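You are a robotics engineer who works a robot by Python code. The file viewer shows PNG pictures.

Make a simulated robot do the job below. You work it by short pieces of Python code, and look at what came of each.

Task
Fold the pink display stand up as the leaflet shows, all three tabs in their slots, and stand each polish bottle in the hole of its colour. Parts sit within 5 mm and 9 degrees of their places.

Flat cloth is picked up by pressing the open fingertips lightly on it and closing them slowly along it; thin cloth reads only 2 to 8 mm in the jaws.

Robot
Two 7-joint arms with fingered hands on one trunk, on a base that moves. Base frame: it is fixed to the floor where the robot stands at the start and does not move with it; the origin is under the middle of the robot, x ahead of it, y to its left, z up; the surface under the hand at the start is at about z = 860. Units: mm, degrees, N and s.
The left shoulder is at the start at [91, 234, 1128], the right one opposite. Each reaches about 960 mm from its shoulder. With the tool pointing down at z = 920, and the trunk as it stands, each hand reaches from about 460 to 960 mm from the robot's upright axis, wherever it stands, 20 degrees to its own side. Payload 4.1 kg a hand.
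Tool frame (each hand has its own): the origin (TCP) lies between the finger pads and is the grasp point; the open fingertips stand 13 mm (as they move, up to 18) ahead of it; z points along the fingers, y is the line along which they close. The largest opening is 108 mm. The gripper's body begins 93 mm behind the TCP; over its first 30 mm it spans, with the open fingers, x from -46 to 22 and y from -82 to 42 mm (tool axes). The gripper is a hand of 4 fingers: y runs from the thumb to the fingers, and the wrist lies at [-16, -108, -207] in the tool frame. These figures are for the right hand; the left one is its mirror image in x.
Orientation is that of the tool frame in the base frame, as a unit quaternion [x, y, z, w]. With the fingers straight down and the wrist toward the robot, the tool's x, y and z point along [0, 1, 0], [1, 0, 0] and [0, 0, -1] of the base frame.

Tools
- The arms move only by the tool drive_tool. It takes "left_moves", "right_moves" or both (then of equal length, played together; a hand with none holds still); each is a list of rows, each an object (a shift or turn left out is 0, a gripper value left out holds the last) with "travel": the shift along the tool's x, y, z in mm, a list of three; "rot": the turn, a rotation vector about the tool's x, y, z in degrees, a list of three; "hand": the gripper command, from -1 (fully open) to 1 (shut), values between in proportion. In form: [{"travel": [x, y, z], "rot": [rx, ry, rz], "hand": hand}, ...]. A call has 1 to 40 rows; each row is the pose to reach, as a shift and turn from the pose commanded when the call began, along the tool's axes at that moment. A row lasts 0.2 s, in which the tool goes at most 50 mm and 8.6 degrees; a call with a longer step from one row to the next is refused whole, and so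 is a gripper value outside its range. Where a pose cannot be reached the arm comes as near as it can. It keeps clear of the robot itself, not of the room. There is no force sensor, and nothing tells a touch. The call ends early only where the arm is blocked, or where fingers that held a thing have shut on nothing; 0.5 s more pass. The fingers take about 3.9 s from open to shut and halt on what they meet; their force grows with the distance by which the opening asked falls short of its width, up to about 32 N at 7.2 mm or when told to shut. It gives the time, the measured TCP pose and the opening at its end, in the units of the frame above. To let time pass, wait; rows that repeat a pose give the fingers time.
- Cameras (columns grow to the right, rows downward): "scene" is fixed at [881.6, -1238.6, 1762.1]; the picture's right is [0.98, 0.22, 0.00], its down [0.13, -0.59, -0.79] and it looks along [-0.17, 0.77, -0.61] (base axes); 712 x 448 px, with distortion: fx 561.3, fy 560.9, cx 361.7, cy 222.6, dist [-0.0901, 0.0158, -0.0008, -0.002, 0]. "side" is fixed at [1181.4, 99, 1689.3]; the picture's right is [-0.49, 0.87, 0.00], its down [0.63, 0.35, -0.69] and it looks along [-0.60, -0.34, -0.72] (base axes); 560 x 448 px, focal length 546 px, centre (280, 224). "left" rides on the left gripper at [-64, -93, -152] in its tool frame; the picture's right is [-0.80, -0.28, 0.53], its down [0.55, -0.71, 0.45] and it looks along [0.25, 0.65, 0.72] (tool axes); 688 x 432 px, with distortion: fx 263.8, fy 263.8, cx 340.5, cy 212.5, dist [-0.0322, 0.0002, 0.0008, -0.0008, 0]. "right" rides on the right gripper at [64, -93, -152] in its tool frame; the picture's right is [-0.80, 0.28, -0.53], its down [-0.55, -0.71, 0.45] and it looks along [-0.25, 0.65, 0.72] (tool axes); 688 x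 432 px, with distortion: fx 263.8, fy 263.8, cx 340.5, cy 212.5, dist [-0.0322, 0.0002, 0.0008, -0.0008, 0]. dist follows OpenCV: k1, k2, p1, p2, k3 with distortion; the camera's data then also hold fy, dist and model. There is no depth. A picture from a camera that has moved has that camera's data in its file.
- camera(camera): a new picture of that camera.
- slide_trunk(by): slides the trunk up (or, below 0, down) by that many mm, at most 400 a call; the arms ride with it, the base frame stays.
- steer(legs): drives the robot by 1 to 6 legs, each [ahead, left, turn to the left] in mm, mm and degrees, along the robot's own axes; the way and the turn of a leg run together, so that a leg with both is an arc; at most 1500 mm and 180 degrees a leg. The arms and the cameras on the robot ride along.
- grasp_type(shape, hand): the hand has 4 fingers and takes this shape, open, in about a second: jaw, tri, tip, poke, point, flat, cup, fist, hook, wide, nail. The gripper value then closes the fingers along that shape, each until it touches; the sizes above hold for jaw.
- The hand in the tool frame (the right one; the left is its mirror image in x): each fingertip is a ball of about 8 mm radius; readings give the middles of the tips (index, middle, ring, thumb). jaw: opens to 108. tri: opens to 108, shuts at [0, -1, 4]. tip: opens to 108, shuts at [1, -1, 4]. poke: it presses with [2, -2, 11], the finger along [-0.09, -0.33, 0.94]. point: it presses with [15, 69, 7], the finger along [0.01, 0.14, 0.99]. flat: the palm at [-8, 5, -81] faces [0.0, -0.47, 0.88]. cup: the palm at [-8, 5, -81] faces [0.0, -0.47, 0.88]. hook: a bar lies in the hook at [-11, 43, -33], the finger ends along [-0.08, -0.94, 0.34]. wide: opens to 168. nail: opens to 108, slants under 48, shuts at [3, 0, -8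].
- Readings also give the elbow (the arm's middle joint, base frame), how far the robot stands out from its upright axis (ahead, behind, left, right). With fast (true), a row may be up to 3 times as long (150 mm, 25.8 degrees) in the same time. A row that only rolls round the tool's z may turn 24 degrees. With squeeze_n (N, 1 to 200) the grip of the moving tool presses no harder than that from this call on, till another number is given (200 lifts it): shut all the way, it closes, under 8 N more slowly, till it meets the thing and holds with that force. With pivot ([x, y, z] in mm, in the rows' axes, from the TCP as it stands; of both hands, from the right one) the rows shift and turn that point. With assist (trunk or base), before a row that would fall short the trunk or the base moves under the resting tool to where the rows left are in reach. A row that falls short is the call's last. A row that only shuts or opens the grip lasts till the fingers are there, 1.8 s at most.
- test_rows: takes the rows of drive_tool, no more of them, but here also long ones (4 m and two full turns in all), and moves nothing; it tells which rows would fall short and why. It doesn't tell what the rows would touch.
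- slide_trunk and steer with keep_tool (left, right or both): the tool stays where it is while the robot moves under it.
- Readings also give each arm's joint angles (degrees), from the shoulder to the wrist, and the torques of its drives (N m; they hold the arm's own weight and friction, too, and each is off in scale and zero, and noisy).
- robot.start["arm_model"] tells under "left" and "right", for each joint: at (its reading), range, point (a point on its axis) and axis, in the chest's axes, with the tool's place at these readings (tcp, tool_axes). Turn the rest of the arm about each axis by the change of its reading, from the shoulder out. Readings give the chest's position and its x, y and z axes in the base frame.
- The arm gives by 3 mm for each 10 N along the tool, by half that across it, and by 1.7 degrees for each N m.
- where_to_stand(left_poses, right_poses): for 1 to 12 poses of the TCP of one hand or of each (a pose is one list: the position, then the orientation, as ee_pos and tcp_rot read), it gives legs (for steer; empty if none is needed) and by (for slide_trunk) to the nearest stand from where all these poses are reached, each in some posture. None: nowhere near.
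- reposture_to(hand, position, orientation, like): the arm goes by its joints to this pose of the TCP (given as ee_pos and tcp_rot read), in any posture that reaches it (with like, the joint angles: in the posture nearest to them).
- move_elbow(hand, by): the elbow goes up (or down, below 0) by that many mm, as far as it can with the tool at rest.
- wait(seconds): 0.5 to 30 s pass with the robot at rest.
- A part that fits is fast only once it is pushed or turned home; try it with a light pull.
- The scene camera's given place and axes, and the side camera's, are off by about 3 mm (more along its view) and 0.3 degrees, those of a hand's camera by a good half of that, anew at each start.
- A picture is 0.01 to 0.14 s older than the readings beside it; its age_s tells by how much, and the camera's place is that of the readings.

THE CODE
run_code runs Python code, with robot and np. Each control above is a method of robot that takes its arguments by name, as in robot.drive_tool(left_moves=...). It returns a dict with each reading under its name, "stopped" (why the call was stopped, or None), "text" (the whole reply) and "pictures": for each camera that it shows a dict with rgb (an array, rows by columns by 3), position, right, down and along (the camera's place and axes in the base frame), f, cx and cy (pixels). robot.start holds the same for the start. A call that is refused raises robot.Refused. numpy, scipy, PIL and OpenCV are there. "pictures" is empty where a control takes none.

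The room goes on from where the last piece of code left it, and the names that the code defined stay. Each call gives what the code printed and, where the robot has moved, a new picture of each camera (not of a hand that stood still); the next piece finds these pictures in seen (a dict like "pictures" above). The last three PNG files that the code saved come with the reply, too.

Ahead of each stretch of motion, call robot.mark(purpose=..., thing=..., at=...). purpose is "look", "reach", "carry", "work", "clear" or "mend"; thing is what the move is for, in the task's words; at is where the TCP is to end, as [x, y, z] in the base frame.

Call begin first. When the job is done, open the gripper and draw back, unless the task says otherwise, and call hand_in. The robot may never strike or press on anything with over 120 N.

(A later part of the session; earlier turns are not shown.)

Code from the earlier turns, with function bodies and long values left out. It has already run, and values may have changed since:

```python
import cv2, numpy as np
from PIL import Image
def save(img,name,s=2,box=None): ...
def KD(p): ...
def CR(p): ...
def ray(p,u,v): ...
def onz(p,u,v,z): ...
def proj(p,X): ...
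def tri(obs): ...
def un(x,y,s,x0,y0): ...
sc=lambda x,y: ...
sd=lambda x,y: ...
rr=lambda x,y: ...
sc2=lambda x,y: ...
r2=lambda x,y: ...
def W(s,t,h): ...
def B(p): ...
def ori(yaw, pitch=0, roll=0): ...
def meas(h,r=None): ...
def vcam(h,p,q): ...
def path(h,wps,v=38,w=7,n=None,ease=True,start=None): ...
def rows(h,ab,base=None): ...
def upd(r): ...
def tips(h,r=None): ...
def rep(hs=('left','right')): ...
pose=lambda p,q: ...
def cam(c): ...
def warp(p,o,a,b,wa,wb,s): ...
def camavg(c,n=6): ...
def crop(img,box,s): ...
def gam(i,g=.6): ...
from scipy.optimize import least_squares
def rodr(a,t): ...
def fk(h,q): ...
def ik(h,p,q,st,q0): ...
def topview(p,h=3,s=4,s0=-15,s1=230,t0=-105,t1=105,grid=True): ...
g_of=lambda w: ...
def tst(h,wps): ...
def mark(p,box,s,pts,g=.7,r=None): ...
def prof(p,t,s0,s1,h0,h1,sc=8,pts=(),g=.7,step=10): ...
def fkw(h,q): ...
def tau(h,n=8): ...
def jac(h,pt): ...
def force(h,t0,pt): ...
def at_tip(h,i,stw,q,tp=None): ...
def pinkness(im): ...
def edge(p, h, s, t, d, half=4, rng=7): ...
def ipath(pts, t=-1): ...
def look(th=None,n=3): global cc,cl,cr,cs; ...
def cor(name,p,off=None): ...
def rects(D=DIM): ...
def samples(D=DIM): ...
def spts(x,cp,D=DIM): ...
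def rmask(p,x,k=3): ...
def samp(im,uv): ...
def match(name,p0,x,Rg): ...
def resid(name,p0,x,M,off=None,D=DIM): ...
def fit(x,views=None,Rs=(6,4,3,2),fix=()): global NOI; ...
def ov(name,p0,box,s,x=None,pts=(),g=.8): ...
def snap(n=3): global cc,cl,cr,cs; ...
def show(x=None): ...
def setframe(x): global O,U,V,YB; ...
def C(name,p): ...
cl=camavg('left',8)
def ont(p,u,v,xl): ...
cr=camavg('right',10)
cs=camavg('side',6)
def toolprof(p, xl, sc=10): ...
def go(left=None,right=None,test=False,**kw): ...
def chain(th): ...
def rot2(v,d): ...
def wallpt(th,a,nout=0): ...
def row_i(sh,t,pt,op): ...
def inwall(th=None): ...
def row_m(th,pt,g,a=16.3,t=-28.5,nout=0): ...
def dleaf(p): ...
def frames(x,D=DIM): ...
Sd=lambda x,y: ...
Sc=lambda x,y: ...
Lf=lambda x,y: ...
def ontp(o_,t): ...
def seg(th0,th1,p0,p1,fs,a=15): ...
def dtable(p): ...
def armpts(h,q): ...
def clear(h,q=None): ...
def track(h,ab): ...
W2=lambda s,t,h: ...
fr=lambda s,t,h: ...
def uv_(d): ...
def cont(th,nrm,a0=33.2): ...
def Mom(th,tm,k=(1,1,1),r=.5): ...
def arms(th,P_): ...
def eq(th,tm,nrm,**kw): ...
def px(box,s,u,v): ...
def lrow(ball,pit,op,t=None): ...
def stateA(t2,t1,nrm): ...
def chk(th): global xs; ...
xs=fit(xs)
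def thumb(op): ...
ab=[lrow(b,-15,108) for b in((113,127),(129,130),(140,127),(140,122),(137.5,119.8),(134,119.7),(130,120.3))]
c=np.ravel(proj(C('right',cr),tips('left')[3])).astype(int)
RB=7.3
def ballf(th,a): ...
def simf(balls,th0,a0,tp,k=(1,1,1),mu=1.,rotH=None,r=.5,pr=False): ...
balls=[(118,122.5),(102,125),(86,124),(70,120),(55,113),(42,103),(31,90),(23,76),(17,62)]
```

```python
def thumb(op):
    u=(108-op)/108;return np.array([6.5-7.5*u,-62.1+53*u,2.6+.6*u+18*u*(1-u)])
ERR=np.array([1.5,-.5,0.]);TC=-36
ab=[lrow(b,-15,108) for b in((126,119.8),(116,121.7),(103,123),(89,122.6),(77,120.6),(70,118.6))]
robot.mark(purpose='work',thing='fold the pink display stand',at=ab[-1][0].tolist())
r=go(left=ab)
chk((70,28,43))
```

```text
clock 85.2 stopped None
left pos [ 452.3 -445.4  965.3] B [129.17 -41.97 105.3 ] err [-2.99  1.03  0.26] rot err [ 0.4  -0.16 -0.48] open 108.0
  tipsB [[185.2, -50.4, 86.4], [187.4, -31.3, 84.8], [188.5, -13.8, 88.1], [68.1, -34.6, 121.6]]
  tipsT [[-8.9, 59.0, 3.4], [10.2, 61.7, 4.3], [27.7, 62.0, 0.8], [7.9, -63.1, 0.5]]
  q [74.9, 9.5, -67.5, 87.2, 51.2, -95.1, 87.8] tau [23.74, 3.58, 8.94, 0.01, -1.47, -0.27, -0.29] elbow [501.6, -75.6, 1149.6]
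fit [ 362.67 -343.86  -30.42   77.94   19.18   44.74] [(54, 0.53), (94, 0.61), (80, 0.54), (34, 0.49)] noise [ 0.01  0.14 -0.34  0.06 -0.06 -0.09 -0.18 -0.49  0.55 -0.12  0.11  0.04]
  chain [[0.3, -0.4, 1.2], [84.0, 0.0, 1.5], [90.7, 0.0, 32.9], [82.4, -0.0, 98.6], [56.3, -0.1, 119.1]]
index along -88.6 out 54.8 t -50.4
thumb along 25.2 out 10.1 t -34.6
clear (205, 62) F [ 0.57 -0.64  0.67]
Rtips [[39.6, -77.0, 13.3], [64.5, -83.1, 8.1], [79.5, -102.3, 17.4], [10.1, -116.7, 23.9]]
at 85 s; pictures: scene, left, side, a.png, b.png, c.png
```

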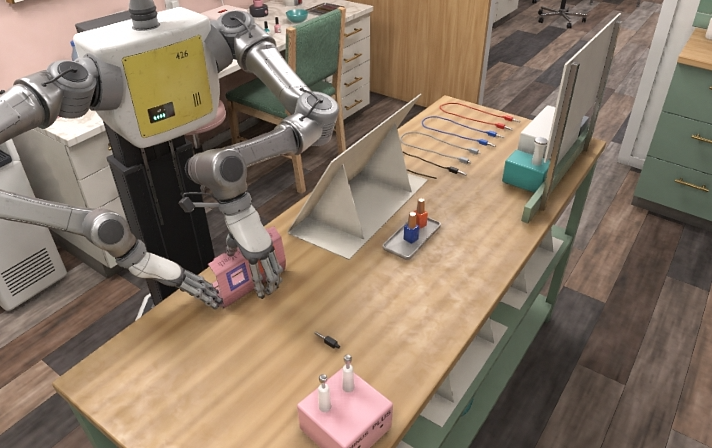

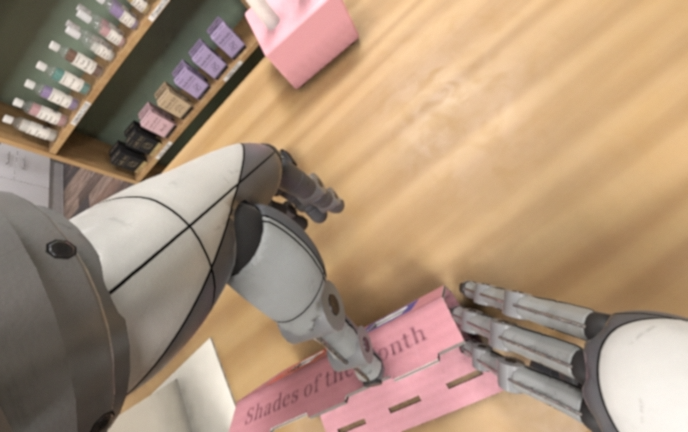

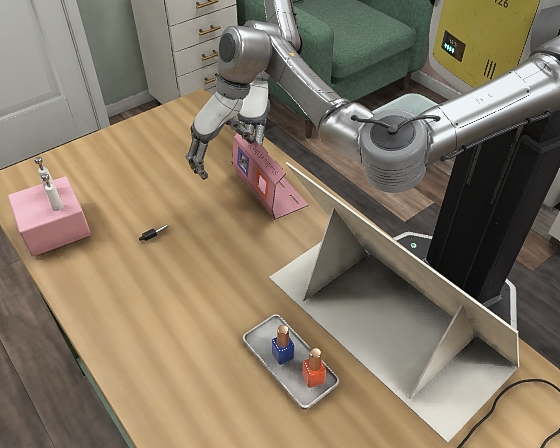

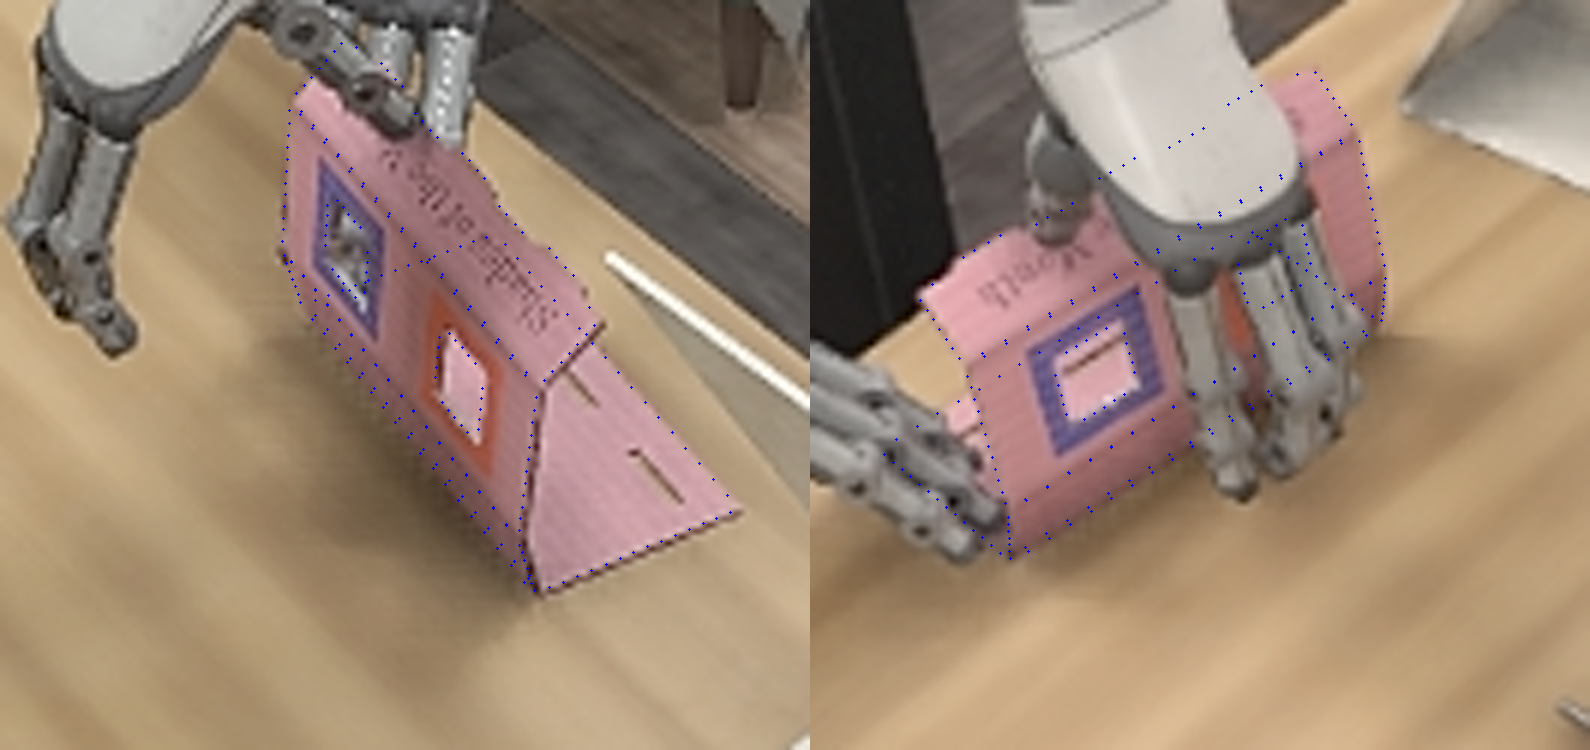

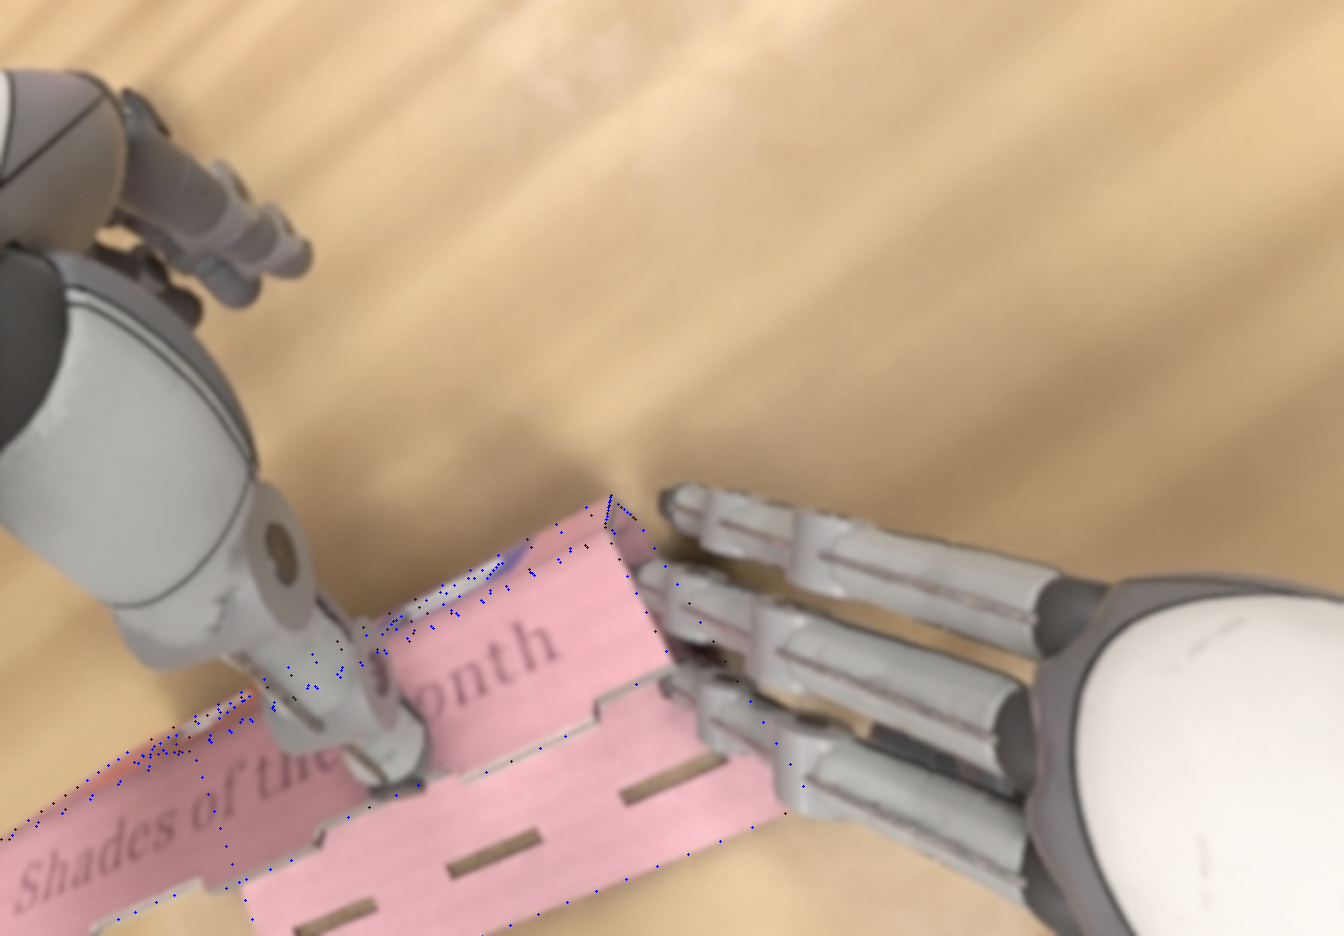

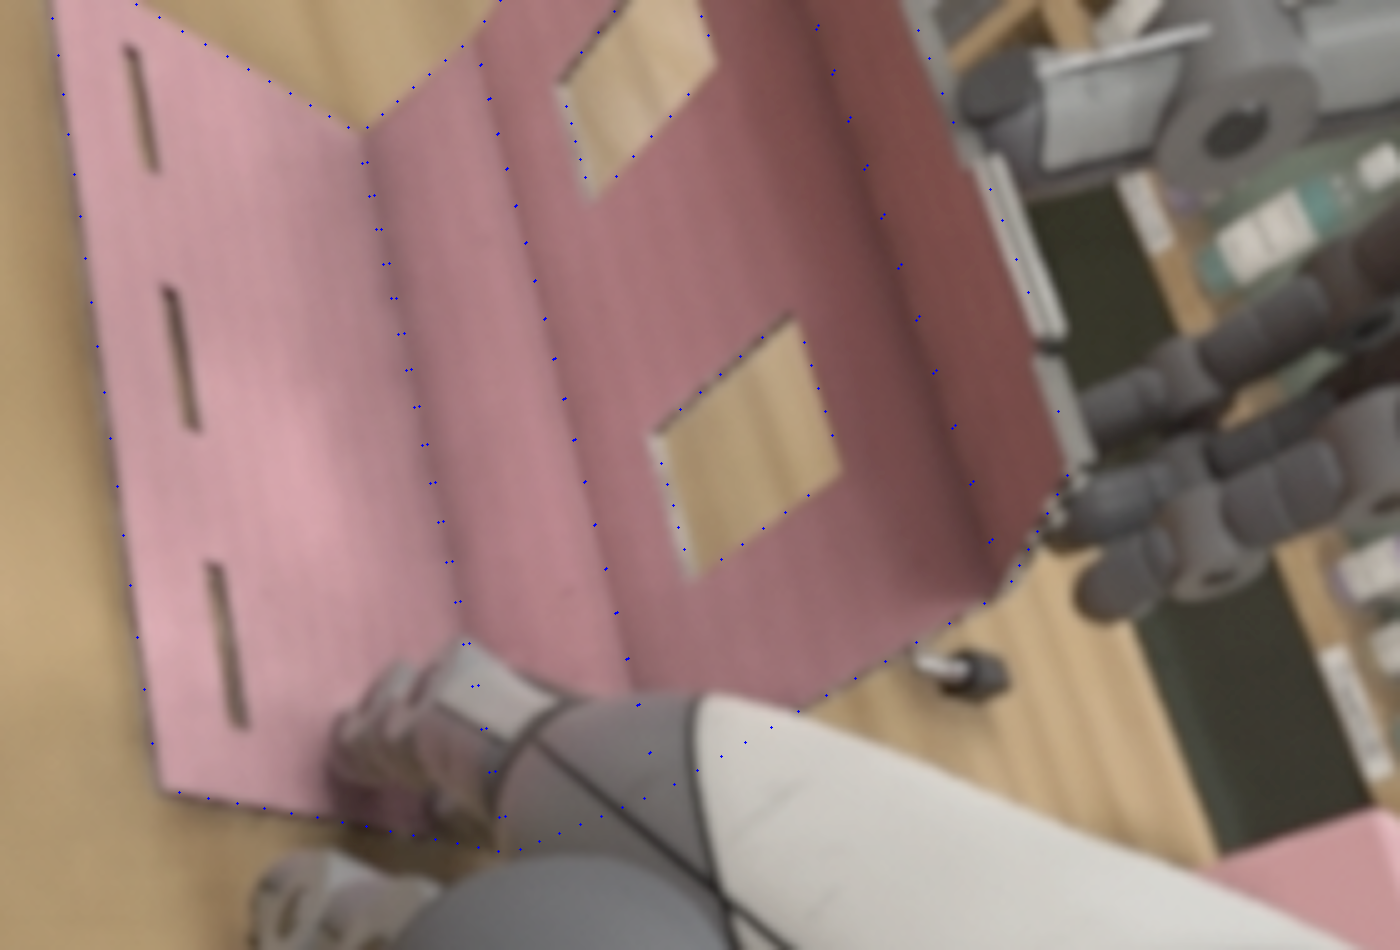

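```python
def Mom(th,tm,k=(1,1,1),r=.5):
    th=np.array(th);e=th-r*np.maximum(tm,th);M=np.array(k)*e;M[1]=min(M[1],CAP+HARD*th[1]);return M*3.3
balls=[(57,116.5),(45,109),(34,100),(24,88),(17,75),(12,61)]
for k_,CAP,HARD in(((1,3.75,1),300,0),((1,3.75,1),25,.25),((1,3.75,1),35,-.15)):
    for mu in(.3,1.2):
        print(k_,CAP,HARD,mu);print(simf(balls,xs[3:],25.7,(53,12.7,33),k_,mu).round(1))
```

```text
(1, 3.75, 1) 300 0 0.3
[[ 83.4  20.1  44.   22.5  16.7  -0.5  -1.6  43.4 115. ]
 [ 90.3  22.   45.   17.6  16.7  -0.2  -2.4  27.3 107.1]
 [ 98.2  23.9  43.7  11.9  16.7   0.1  -3.2  11.3  96.9]
 [108.7  25.5  37.2   4.3  16.7   0.5  -3.7  -5.9  83.9]
 [119.4  25.8  29.4  -2.9  16.7   0.7  -3.7 -19.8  69.9]
 [129.7  26.2  22.2  -9.3  16.7   1.   -3.7 -30.7  53.8]]
(1, 3.75, 1) 300 0 1.2
[[ 81.1  20.8  49.9  24.4  24.8  -0.2  -2.6  45.2 113.1]
 [ 84.9  23.6  58.7  22.5  20.7   0.6  -4.1  32.6 103. ]
 [ 88.4  27.9  66.4  20.5  13.8   1.6  -5.4  21.7  90.9]
 [ 91.1  34.7  76.   18.1   2.8   2.9  -6.3  13.1  74.4]
 [ 91.8  44.6  84.5  15.6  -7.9   4.9  -7.5   9.3  57. ]
 [ 90.9  57.5  89.1  13.5 -15.8   7.3  -8.2   8.6  39.8]]
(1, 3.75, 1) 25 0.25 0.3
[[ 83.4  20.1  44.   22.5  16.7  -0.5  -1.6  43.4 115. ]
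 [ 85.4  27.9  44.6  19.4  16.4  -0.2  -2.1  29.  106.3]
 [ 84.4  39.3  44.7  17.8  14.9   0.1  -2.3  17.2  94.7]
 [ 82.7  52.5  44.8  16.4  13.1   0.6  -2.4   7.2  79.4]
 [ 80.9  65.4  44.6  15.   11.4   1.   -2.5   0.7  63.1]
 [ 80.   77.5  44.1  13.6   8.9   1.4  -2.4  -3.1  45.8]]
(1, 3.75, 1) 25 0.25 1.2
[[ 80.9  21.2  49.7  24.4  24.8  -0.2  -2.5  45.2 113.1]
 [ 79.1  33.   50.1  23.1  22.6   0.2  -2.7  32.8 103.9]
 [ 78.5  43.7  49.7  21.9  19.8   0.6  -2.7  21.6  93.1]
 [ 77.4  56.   49.4  20.5  17.    1.   -2.7  11.7  78.8]
 [ 75.9  68.1  49.2  19.2  14.8   1.4  -2.6   5.3  63.5]
 [ 75.   79.8  48.8  17.8  12.5   1.8  -2.5   1.3  47. ]]
(1, 3.75, 1) 35 -0.15 0.3
[[ 83.4  20.1  44.   22.5  16.7  -0.5  -1.6  43.4 115. ]
 [ 85.3  28.3  43.4  19.2  13.3  -0.3  -1.8  28.8 106.6]
 [ 83.   41.8  40.8  18.1   2.1  -0.3  -1.4  17.3  95.5]
 [ 81.1  55.5  38.9  16.9 -11.8  -0.3  -1.1   7.   80.7]
 [ 77.2  70.1  38.2  17.  -16.7  -0.2  -1.    1.7  64.9]
 [ 73.   84.2  38.   18.2 -16.7  -0.   -0.9  -0.3  48.8]]
(1, 3.75, 1) 35 -0.15 1.2
[[ 81.1  20.8  49.9  24.4  24.8  -0.2  -2.6  45.2 113.1]
 [ 77.3  36.1  46.9  23.4  21.8   0.1  -2.2  32.8 104.3]
 [ 75.8  48.3  43.8  22.4  15.8   0.1  -1.7  21.6  93.9]
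 [ 74.4  61.1  41.4  21.2   7.7   0.1  -1.3  11.6  80.1]
 [ 72.8  73.4  39.8  20.1  -0.2   0.1  -1.1   4.8  65.1]
 [ 71.9  84.9  38.4  18.9 -11.7   0.1  -0.9   0.4  49. ]]
at 85 s; pictures: none, as the robot has not moved
```

```python
def thumb(op):
    u=(108-op)/108;return np.array([7.9-8.9*u,-64+53*u,.3+1*u+18*u*(1-u)])
ERR=np.array([2.8,-.5,-.8]);TC=-36
ab=[lrow(b,-15,108) for b in((63,118.6),(56,115),(49,110.3),(43,105),(39,101))]
robot.mark(purpose='work',thing='fold the pink display stand',at=ab[-1][0].tolist())
r=go(left=ab)
chk((82,33,58));xs=fit(xs);show(xs);inwall()
```

```text
clock 86.7 stopped None
left pos [ 428.8 -431.9  944.7] B [102.07 -42.36  84.7 ] err [-1.63  2.04  0.77] rot err [ 0.34 -0.03 -0.24] open 104.2
  tipsB [[158.1, -51.0, 65.8], [160.4, -31.9, 64.2], [161.5, -14.4, 67.5], [44.8, -35.6, 97.9]]
  tipsT [[-8.9, 59.0, 3.4], [10.2, 61.7, 4.3], [27.7, 62.0, 0.8], [7.0, -58.7, 2.4]]
  q [74.5, 10.7, -72.1, 92.2, 51.6, -93.9, 93.4] tau [24.49, 3.05, 10.24, 0.81, -1.43, 0.32, -0.05] elbow [506.6, -69.1, 1146.8]
fit [ 363.08 -343.62  -30.33  100.37   21.65   41.01] [(63, 0.52), (75, 0.49), (59, 0.88), (46, 0.33)] noise [ 0.12 -0.15 -0.28 -0.   -0.03 -0.04  0.36 -0.22  0.28 -0.04 -0.04  0.02]
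  chain [[0.5, 0.0, 1.2], [84.2, 0.5, 1.6], [78.4, 0.5, 33.2], [43.2, 0.3, 89.3], [11.5, 0.1, 99.0]]
index along -117.3 out 11.9 t -51.0
thumb along 0.4 out 9.5 t -35.6
clear (202, 59) F [-0.17  0.28 -0.67]
Rtips [[39.7, -76.7, 13.3], [65.9, -83.5, 8.3], [79.7, -102.0, 17.4], [10.2, -116.4, 23.9]]
fit [ 363.05 -343.65  -30.31  100.38   21.74   38.91] [(63, 0.48), (75, 0.49), (59, 0.89), (46, 0.31)] noise [ 0.13 -0.14 -0.2  -0.   -0.04 -0.03  0.33 -0.23  0.33 -0.04 -0.03  0.01]
  chain [[0.5, -0.0, 1.2], [84.2, 0.5, 1.6], [78.4, 0.5, 33.2], [43.1, 0.3, 89.2], [11.7, 0.0, 100.0]]
index along -116.9 out 16.1 t -51.0
thumb along 0.7 out 9.6 t -35.6
at 87 s; pictures: scene, left, side, a.png, b.png, c.png
```

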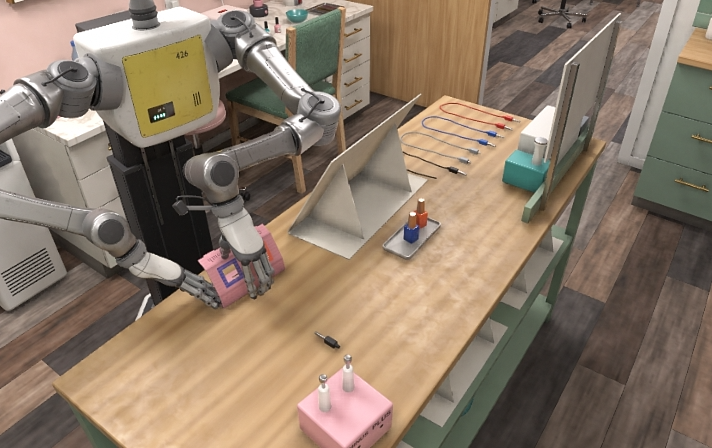

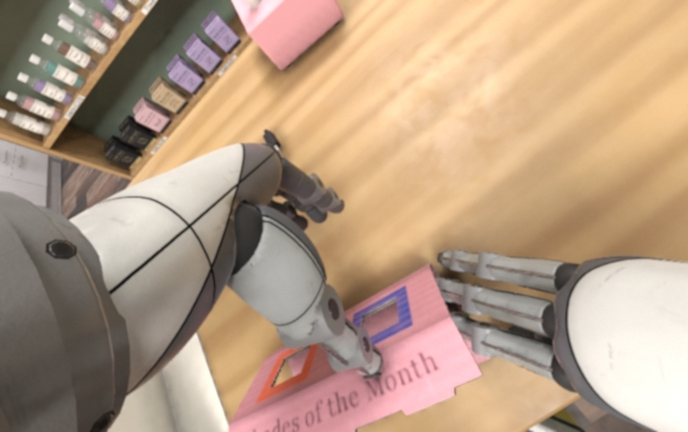

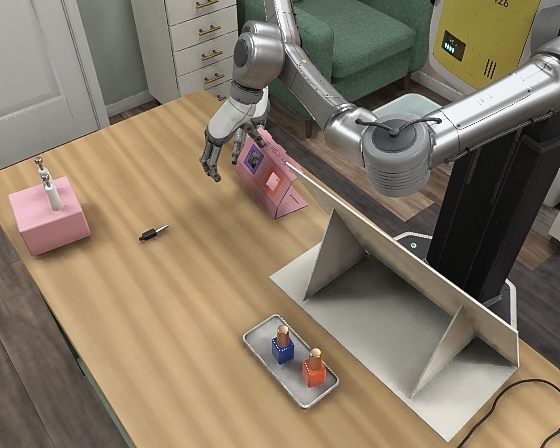

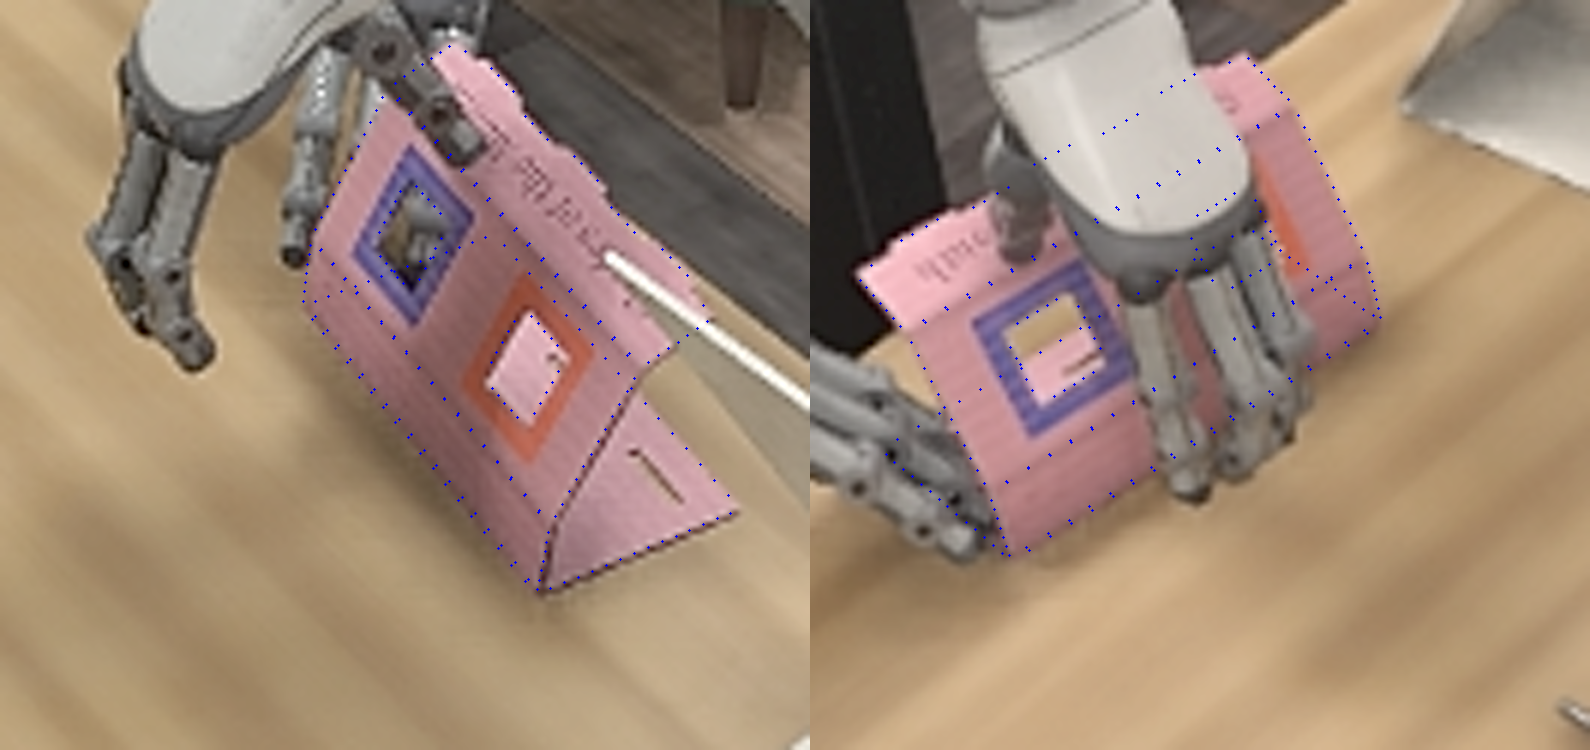

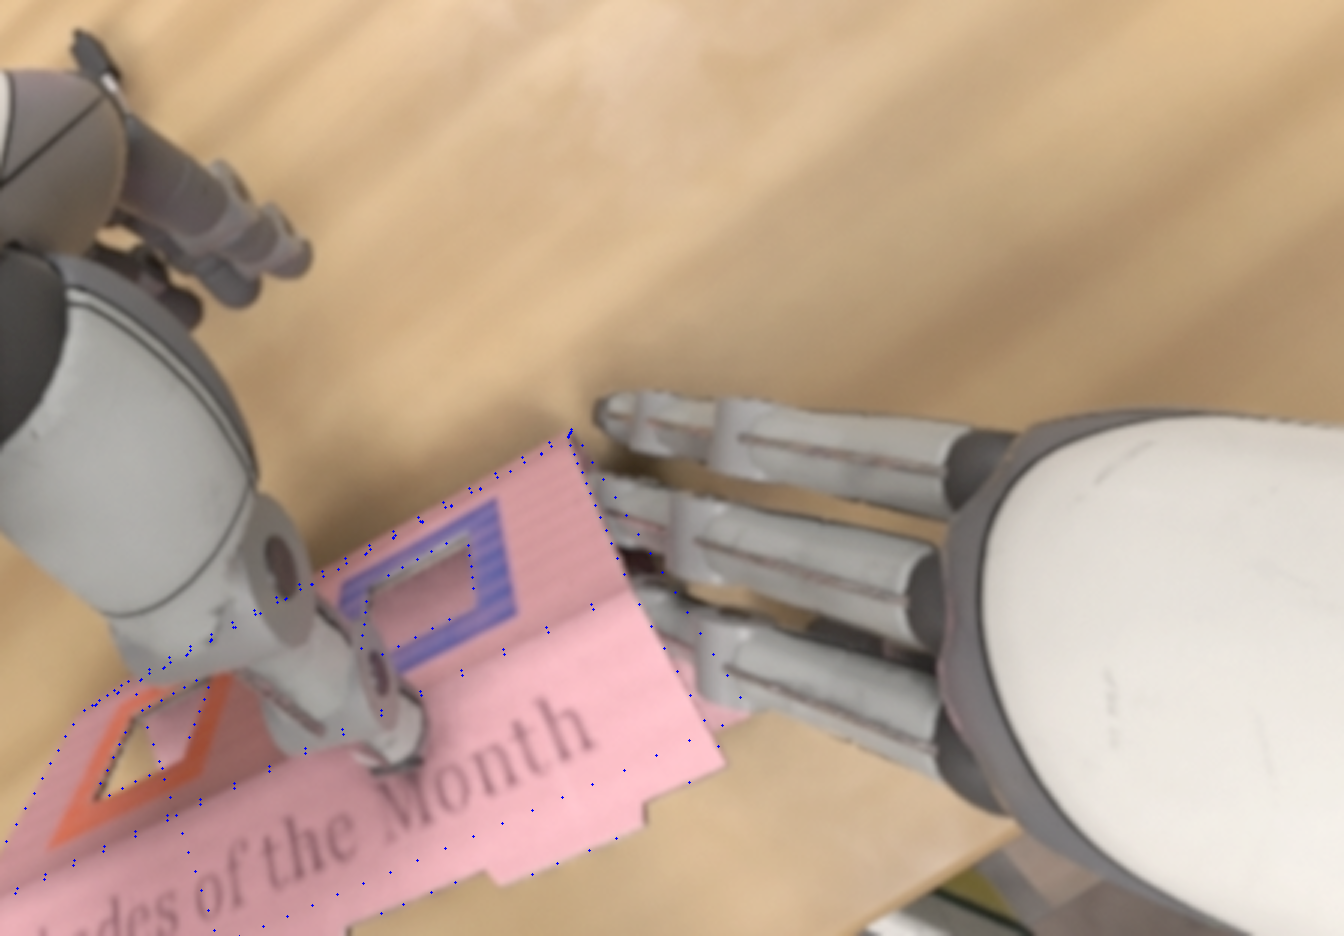

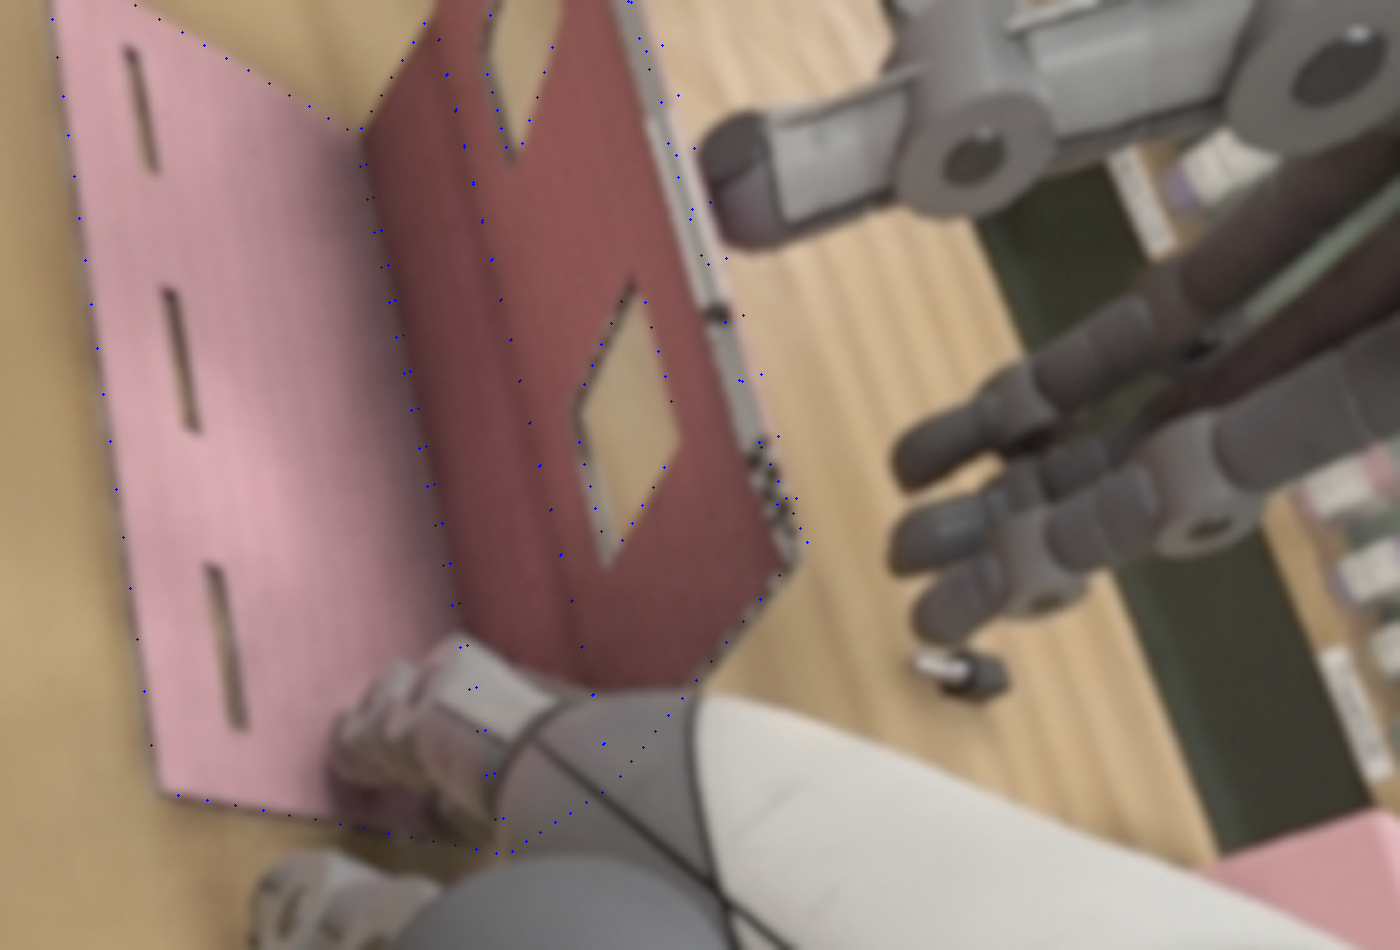

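```python
setframe(np.r_[xs[:2],-30.4])
TB=np.array([7,-59.6,2.4])
def thumb(op):
    u=(108-op)/108;return TB+np.array([-8.9*u,53*u,1*u+18*u*(1-u)])
ERR=np.array([2.2,-1,-.5]);TC=-35
ab=[]
for th,a,pit in(((100,21.7,39.5),4,-15),((99.5,21.7,41),11,-16),((99,21.7,42),18,-18.5),((99,21.8,43),24,-21.5),((100,22,44),27,-24),((102,22.5,45),28,-25)):
    ab.append(lrow(ballf(th,a),pit,108));print(ballf(th,a))
tst('left',[x[:2] for x in ab]+[lrow(ballf(th,a),pit,op)[:2] for th,a,pit,op in(((103,40,49),25,-25,108),((90,60,50),24,-24,84),((90,75,70),21,-9,77),((90,90,90),19,5,68))])
robot.mark(purpose='mend',thing='fold the pink display stand',at=ab[-1][0].tolist())
r=go(left=ab)
chk((102,22.5,45));xs=fit(xs);show(xs);inwall()
```

```text
[41.93 98.3 ]
[ 35.87 100.77]
[ 29.86 103.12]
[ 23.74 104.45]
[ 18.54 103.56]
[ 13.19 100.45]
every row is in reach
left fingertips at the last pose, as now bent (base frame): [[432.0, -440.0, 885.0], [444.0, -425.0, 885.0], [452.0, -409.0, 889.0], [338.0, -367.0, 877.0]]
clock 88.2 stopped None
left pos [ 402.4 -415.3  936. ] B [ 70.19 -41.88  76.  ] err [-0.23  1.12 -0.94] rot err [ 0.05 -0.36 -0.28] open 101.4
  tipsB [[122.3, -50.5, 48.0], [124.2, -31.4, 45.9], [125.8, -13.9, 48.9], [17.9, -34.8, 98.3]]
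  tipsT [[-8.9, 59.0, 3.4], [10.2, 61.7, 4.3], [27.7, 62.0, 0.8], [7.4, -56.8, 1.9]]
  q [75.5, 11.4, -71.7, 92.5, 62.6, -93.3, 94.2] tau [25.33, 3.79, 10.53, 0.78, -1.32, 0.16, -0.11] elbow [507.8, -70.1, 1152.1]
fit [ 363.18 -343.53  -30.44  107.57   20.52   38.15] [(64, 0.83), (80, 0.39), (52, 0.9), (46, 0.23)] noise [ 0.06 -0.07 -0.11 -0.01  0.    0.02  0.32 -0.24  0.12 -0.01 -0.04 -0.02]
  chain [[0.1, 0.2, 1.2], [83.7, 0.1, 1.6], [74.0, 0.1, 32.2], [33.1, 0.1, 84.3], [0.9, 0.2, 92.2]]
index along -95.4 out -13.4 t -50.5
thumb along 18.0 out 10.6 t -34.8
clear (208, 59) F [-1.49  0.73 -2.44]
Rtips [[38.9, -76.9, 13.2], [63.5, -84.6, 8.0], [78.7, -102.5, 17.3], [9.2, -116.5, 23.8]]
fit [ 363.18 -343.53  -30.44  107.49   20.64   37.92] [(64, 0.83), (80, 0.39), (52, 0.89), (47, 0.25)] noise [ 0.06 -0.08 -0.11 -0.01  0.01  0.02  0.32 -0.24  0.12 -0.01 -0.04 -0.02]
  chain [[0.1, 0.2, 1.2], [83.7, 0.1, 1.6], [74.1, 0.1, 32.3], [33.2, 0.1, 84.3], [0.9, 0.2, 92.3]]
index along -95.4 out -13.1 t -50.5
thumb along 18.0 out 10.6 t -34.8
at 97 s; pictures: scene, left, side, a.png, b.png, c.png
```

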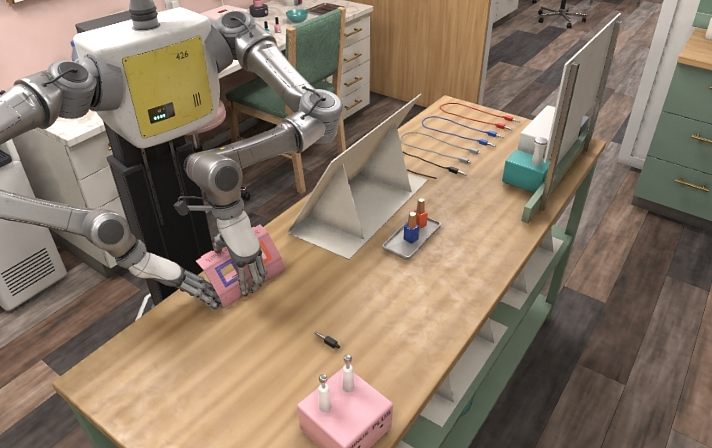

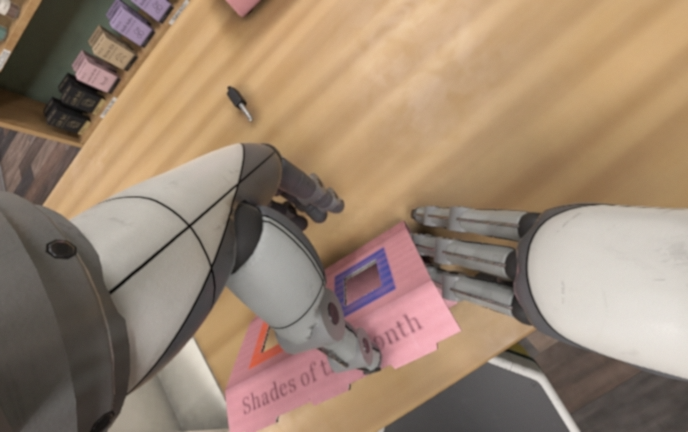

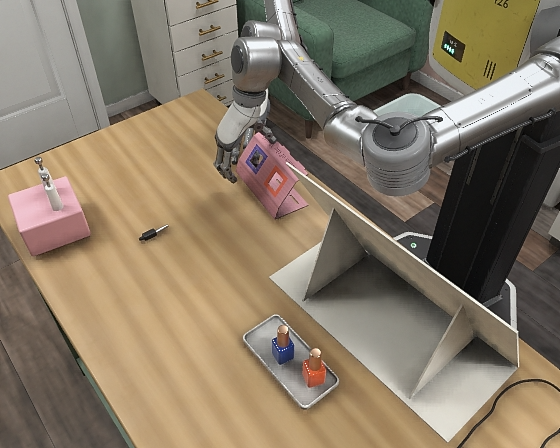

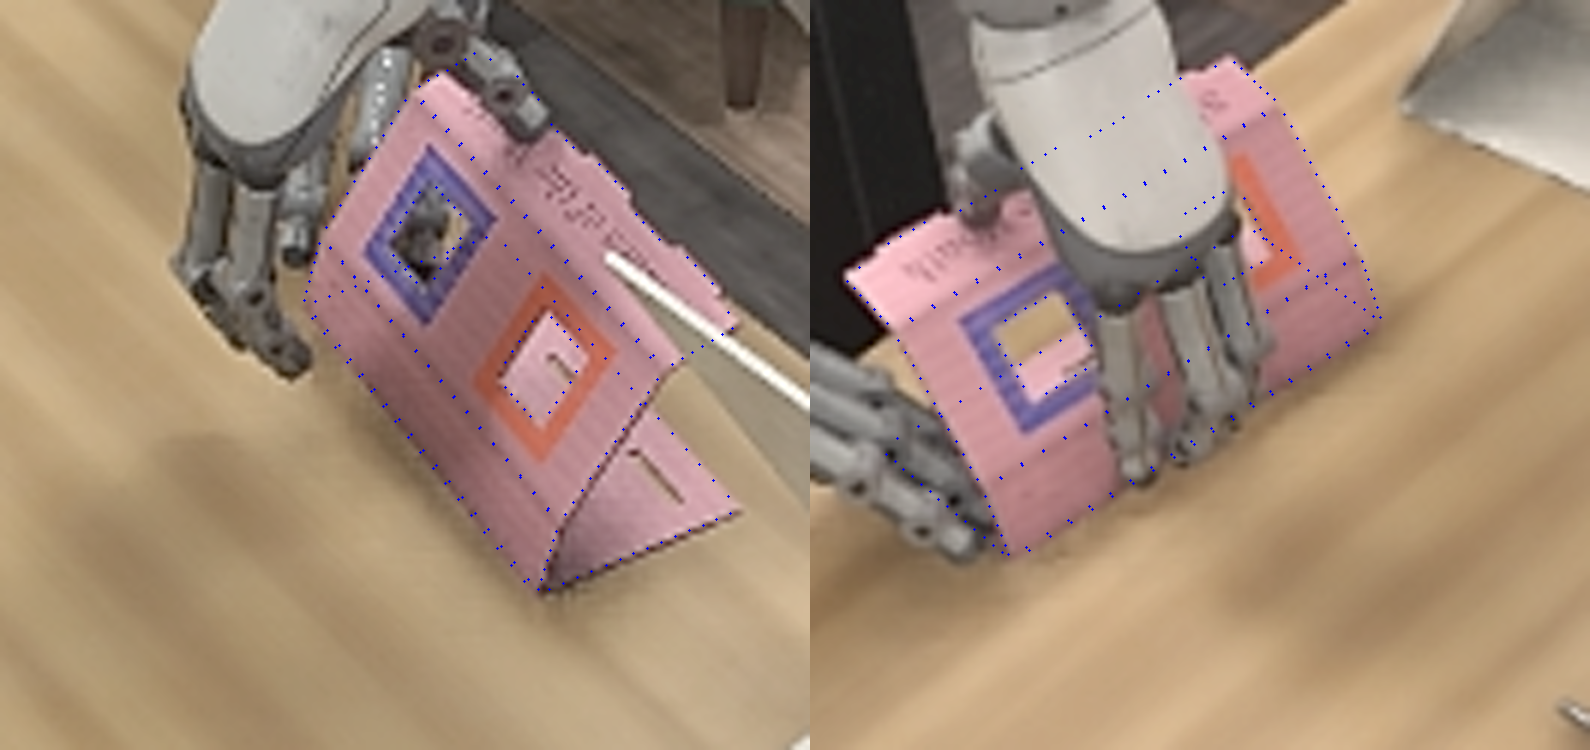

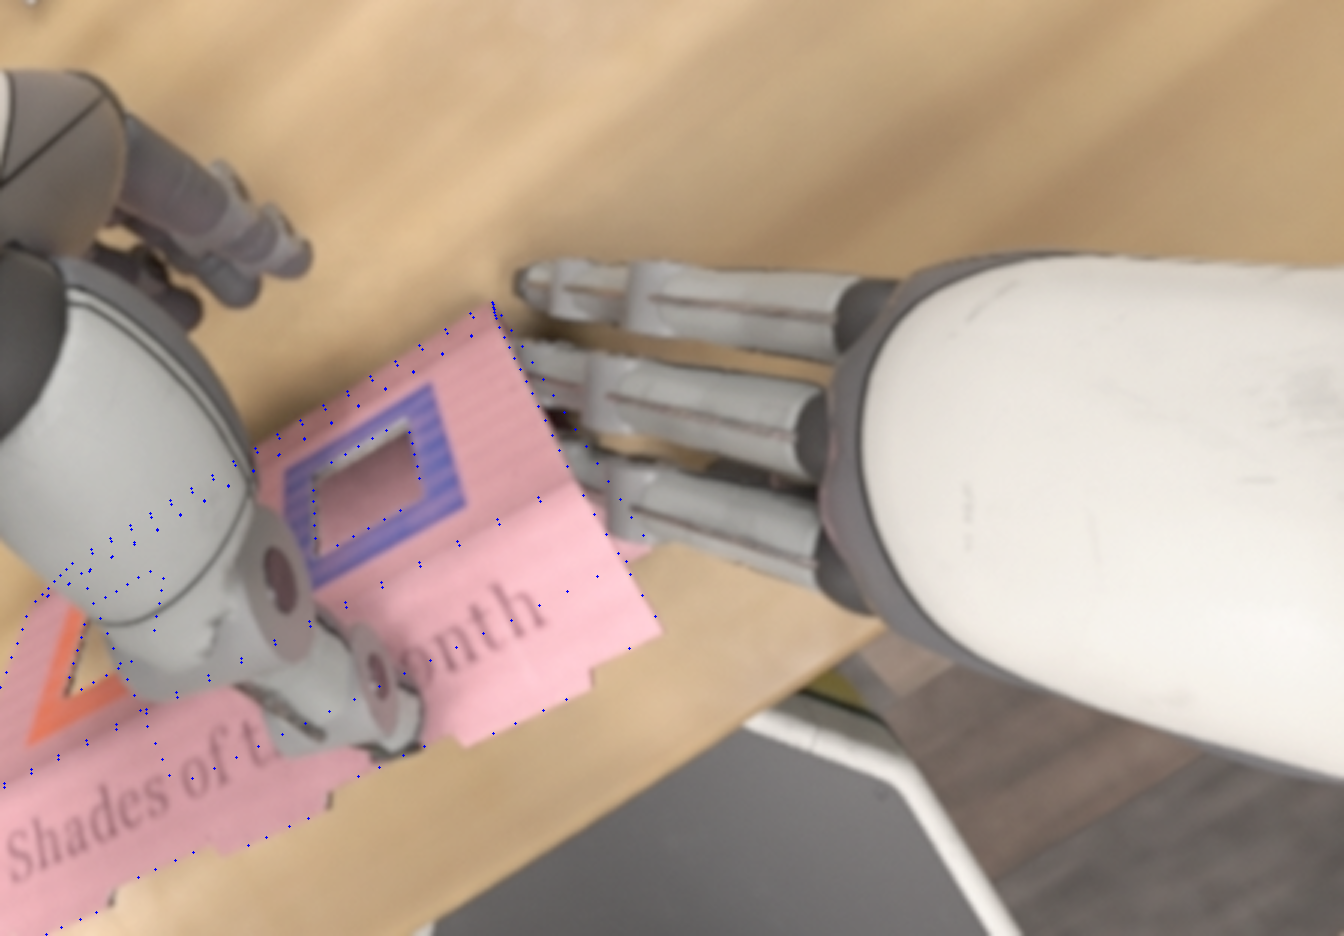

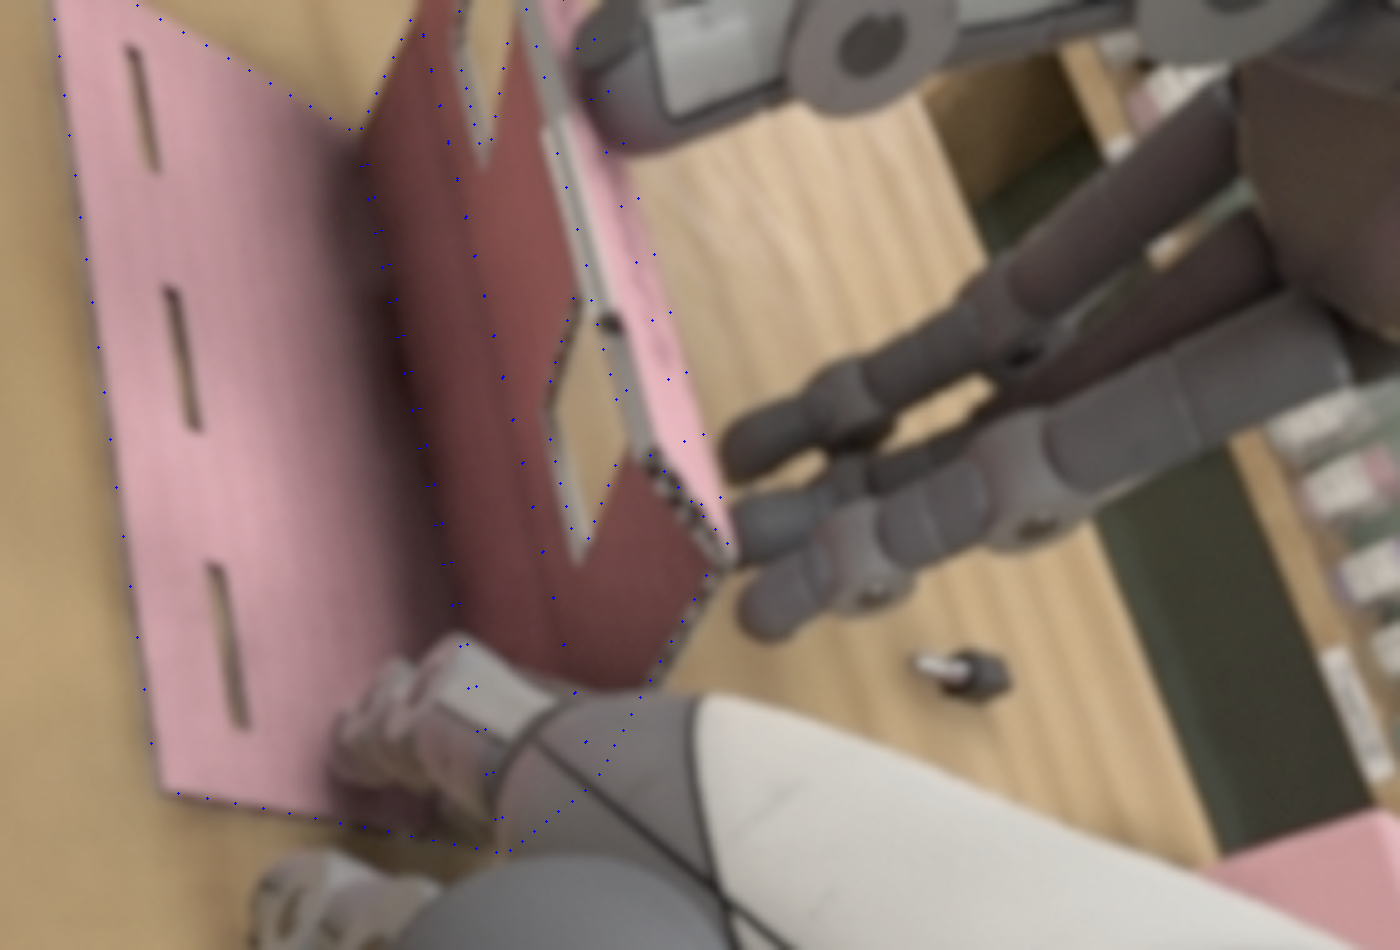

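```python
for i in range(3):
    r=robot.camera(camera='side');upd(r);print(r['clock'],r['left_fingertips'][3],r['right_fingertips'][:2],B(tips('left')[3]),B(tips('right')[1]))
def zoom():
    tp=tips('left')[3];pts=[tp]
    c=np.ravel(proj(C('side',cs),tp)).astype(int);a_=ov('side',cs,(c[0]-40,c[1]-30,c[0]+20,c[1]+30),13,xs,pts=pts,g=.7)
    c=np.ravel(proj(C('right',cr),tp)).astype(int);y0=max(0,c[1]-45);b_=ov('right',cr,(c[0]-40,y0,c[0]+90,y0+130),6,xs,pts=pts,g=.6)
    Image.fromarray(np.hstack([a_,b_])).save('a.png')
    Image.fromarray(ov('left',cl,(300,290,440,410),7,xs,pts=pts,g=.7)).save('b.png')
zoom()
```

```text
Traceback (most recent call last):
  File "code78", line 2, in <module>
    r=robot.camera(camera='side');upd(r);print(r['clock'],r['left_fingertips'][3],r['right_fingertips'][:2],B(tips('left')[3]),B(tips('right')[1]))
                                               ~^^^^^^^^^
KeyError: 'clock'
at 99 s; pictures: none, as the robot has not moved
```

```python
print(r['text'])
def zoom():
    tp=tips('left')[3];pts=[tp]
    c=np.ravel(proj(C('side',cs),tp)).astype(int);a_=ov('side',cs,(c[0]-40,c[1]-30,c[0]+20,c[1]+30),13,xs,pts=pts,g=.7)
    c=np.ravel(proj(C('right',cr),tp)).astype(int);y0=max(0,c[1]-45);b_=ov('right',cr,(c[0]-40,y0,c[0]+90,y0+130),6,xs,pts=pts,g=.6)
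    Image.fromarray(np.hstack([a_,b_])).save('a.png')
    Image.fromarray(ov('left',cl,(300,290,440,410),7,xs,pts=pts,g=.7)).save('b.png')
zoom();old=Image.open('b.png').copy()
snap(1);xs=fit(xs);inwall();zoom();old.save('c.png')
```

```text
taken
fit [ 363.18 -343.48  -30.48  107.58   20.45   37.67] [(63, 0.83), (77, 0.39), (54, 0.95), (47, 0.22)] noise [ 0.08 -0.05 -0.13 -0.01 -0.    0.02  0.35 -0.42  0.1  -0.03 -0.04 -0.01]
  chain [[0.0, 0.2, 1.2], [83.7, 0.1, 1.6], [74.0, 0.1, 32.2], [33.2, 0.2, 84.3], [1.0, 0.2, 92.5]]
index along -95.5 out -12.6 t -50.5
thumb along 18.1 out 10.4 t -34.8
at 102 s; pictures: a.png, b.png, c.png
```

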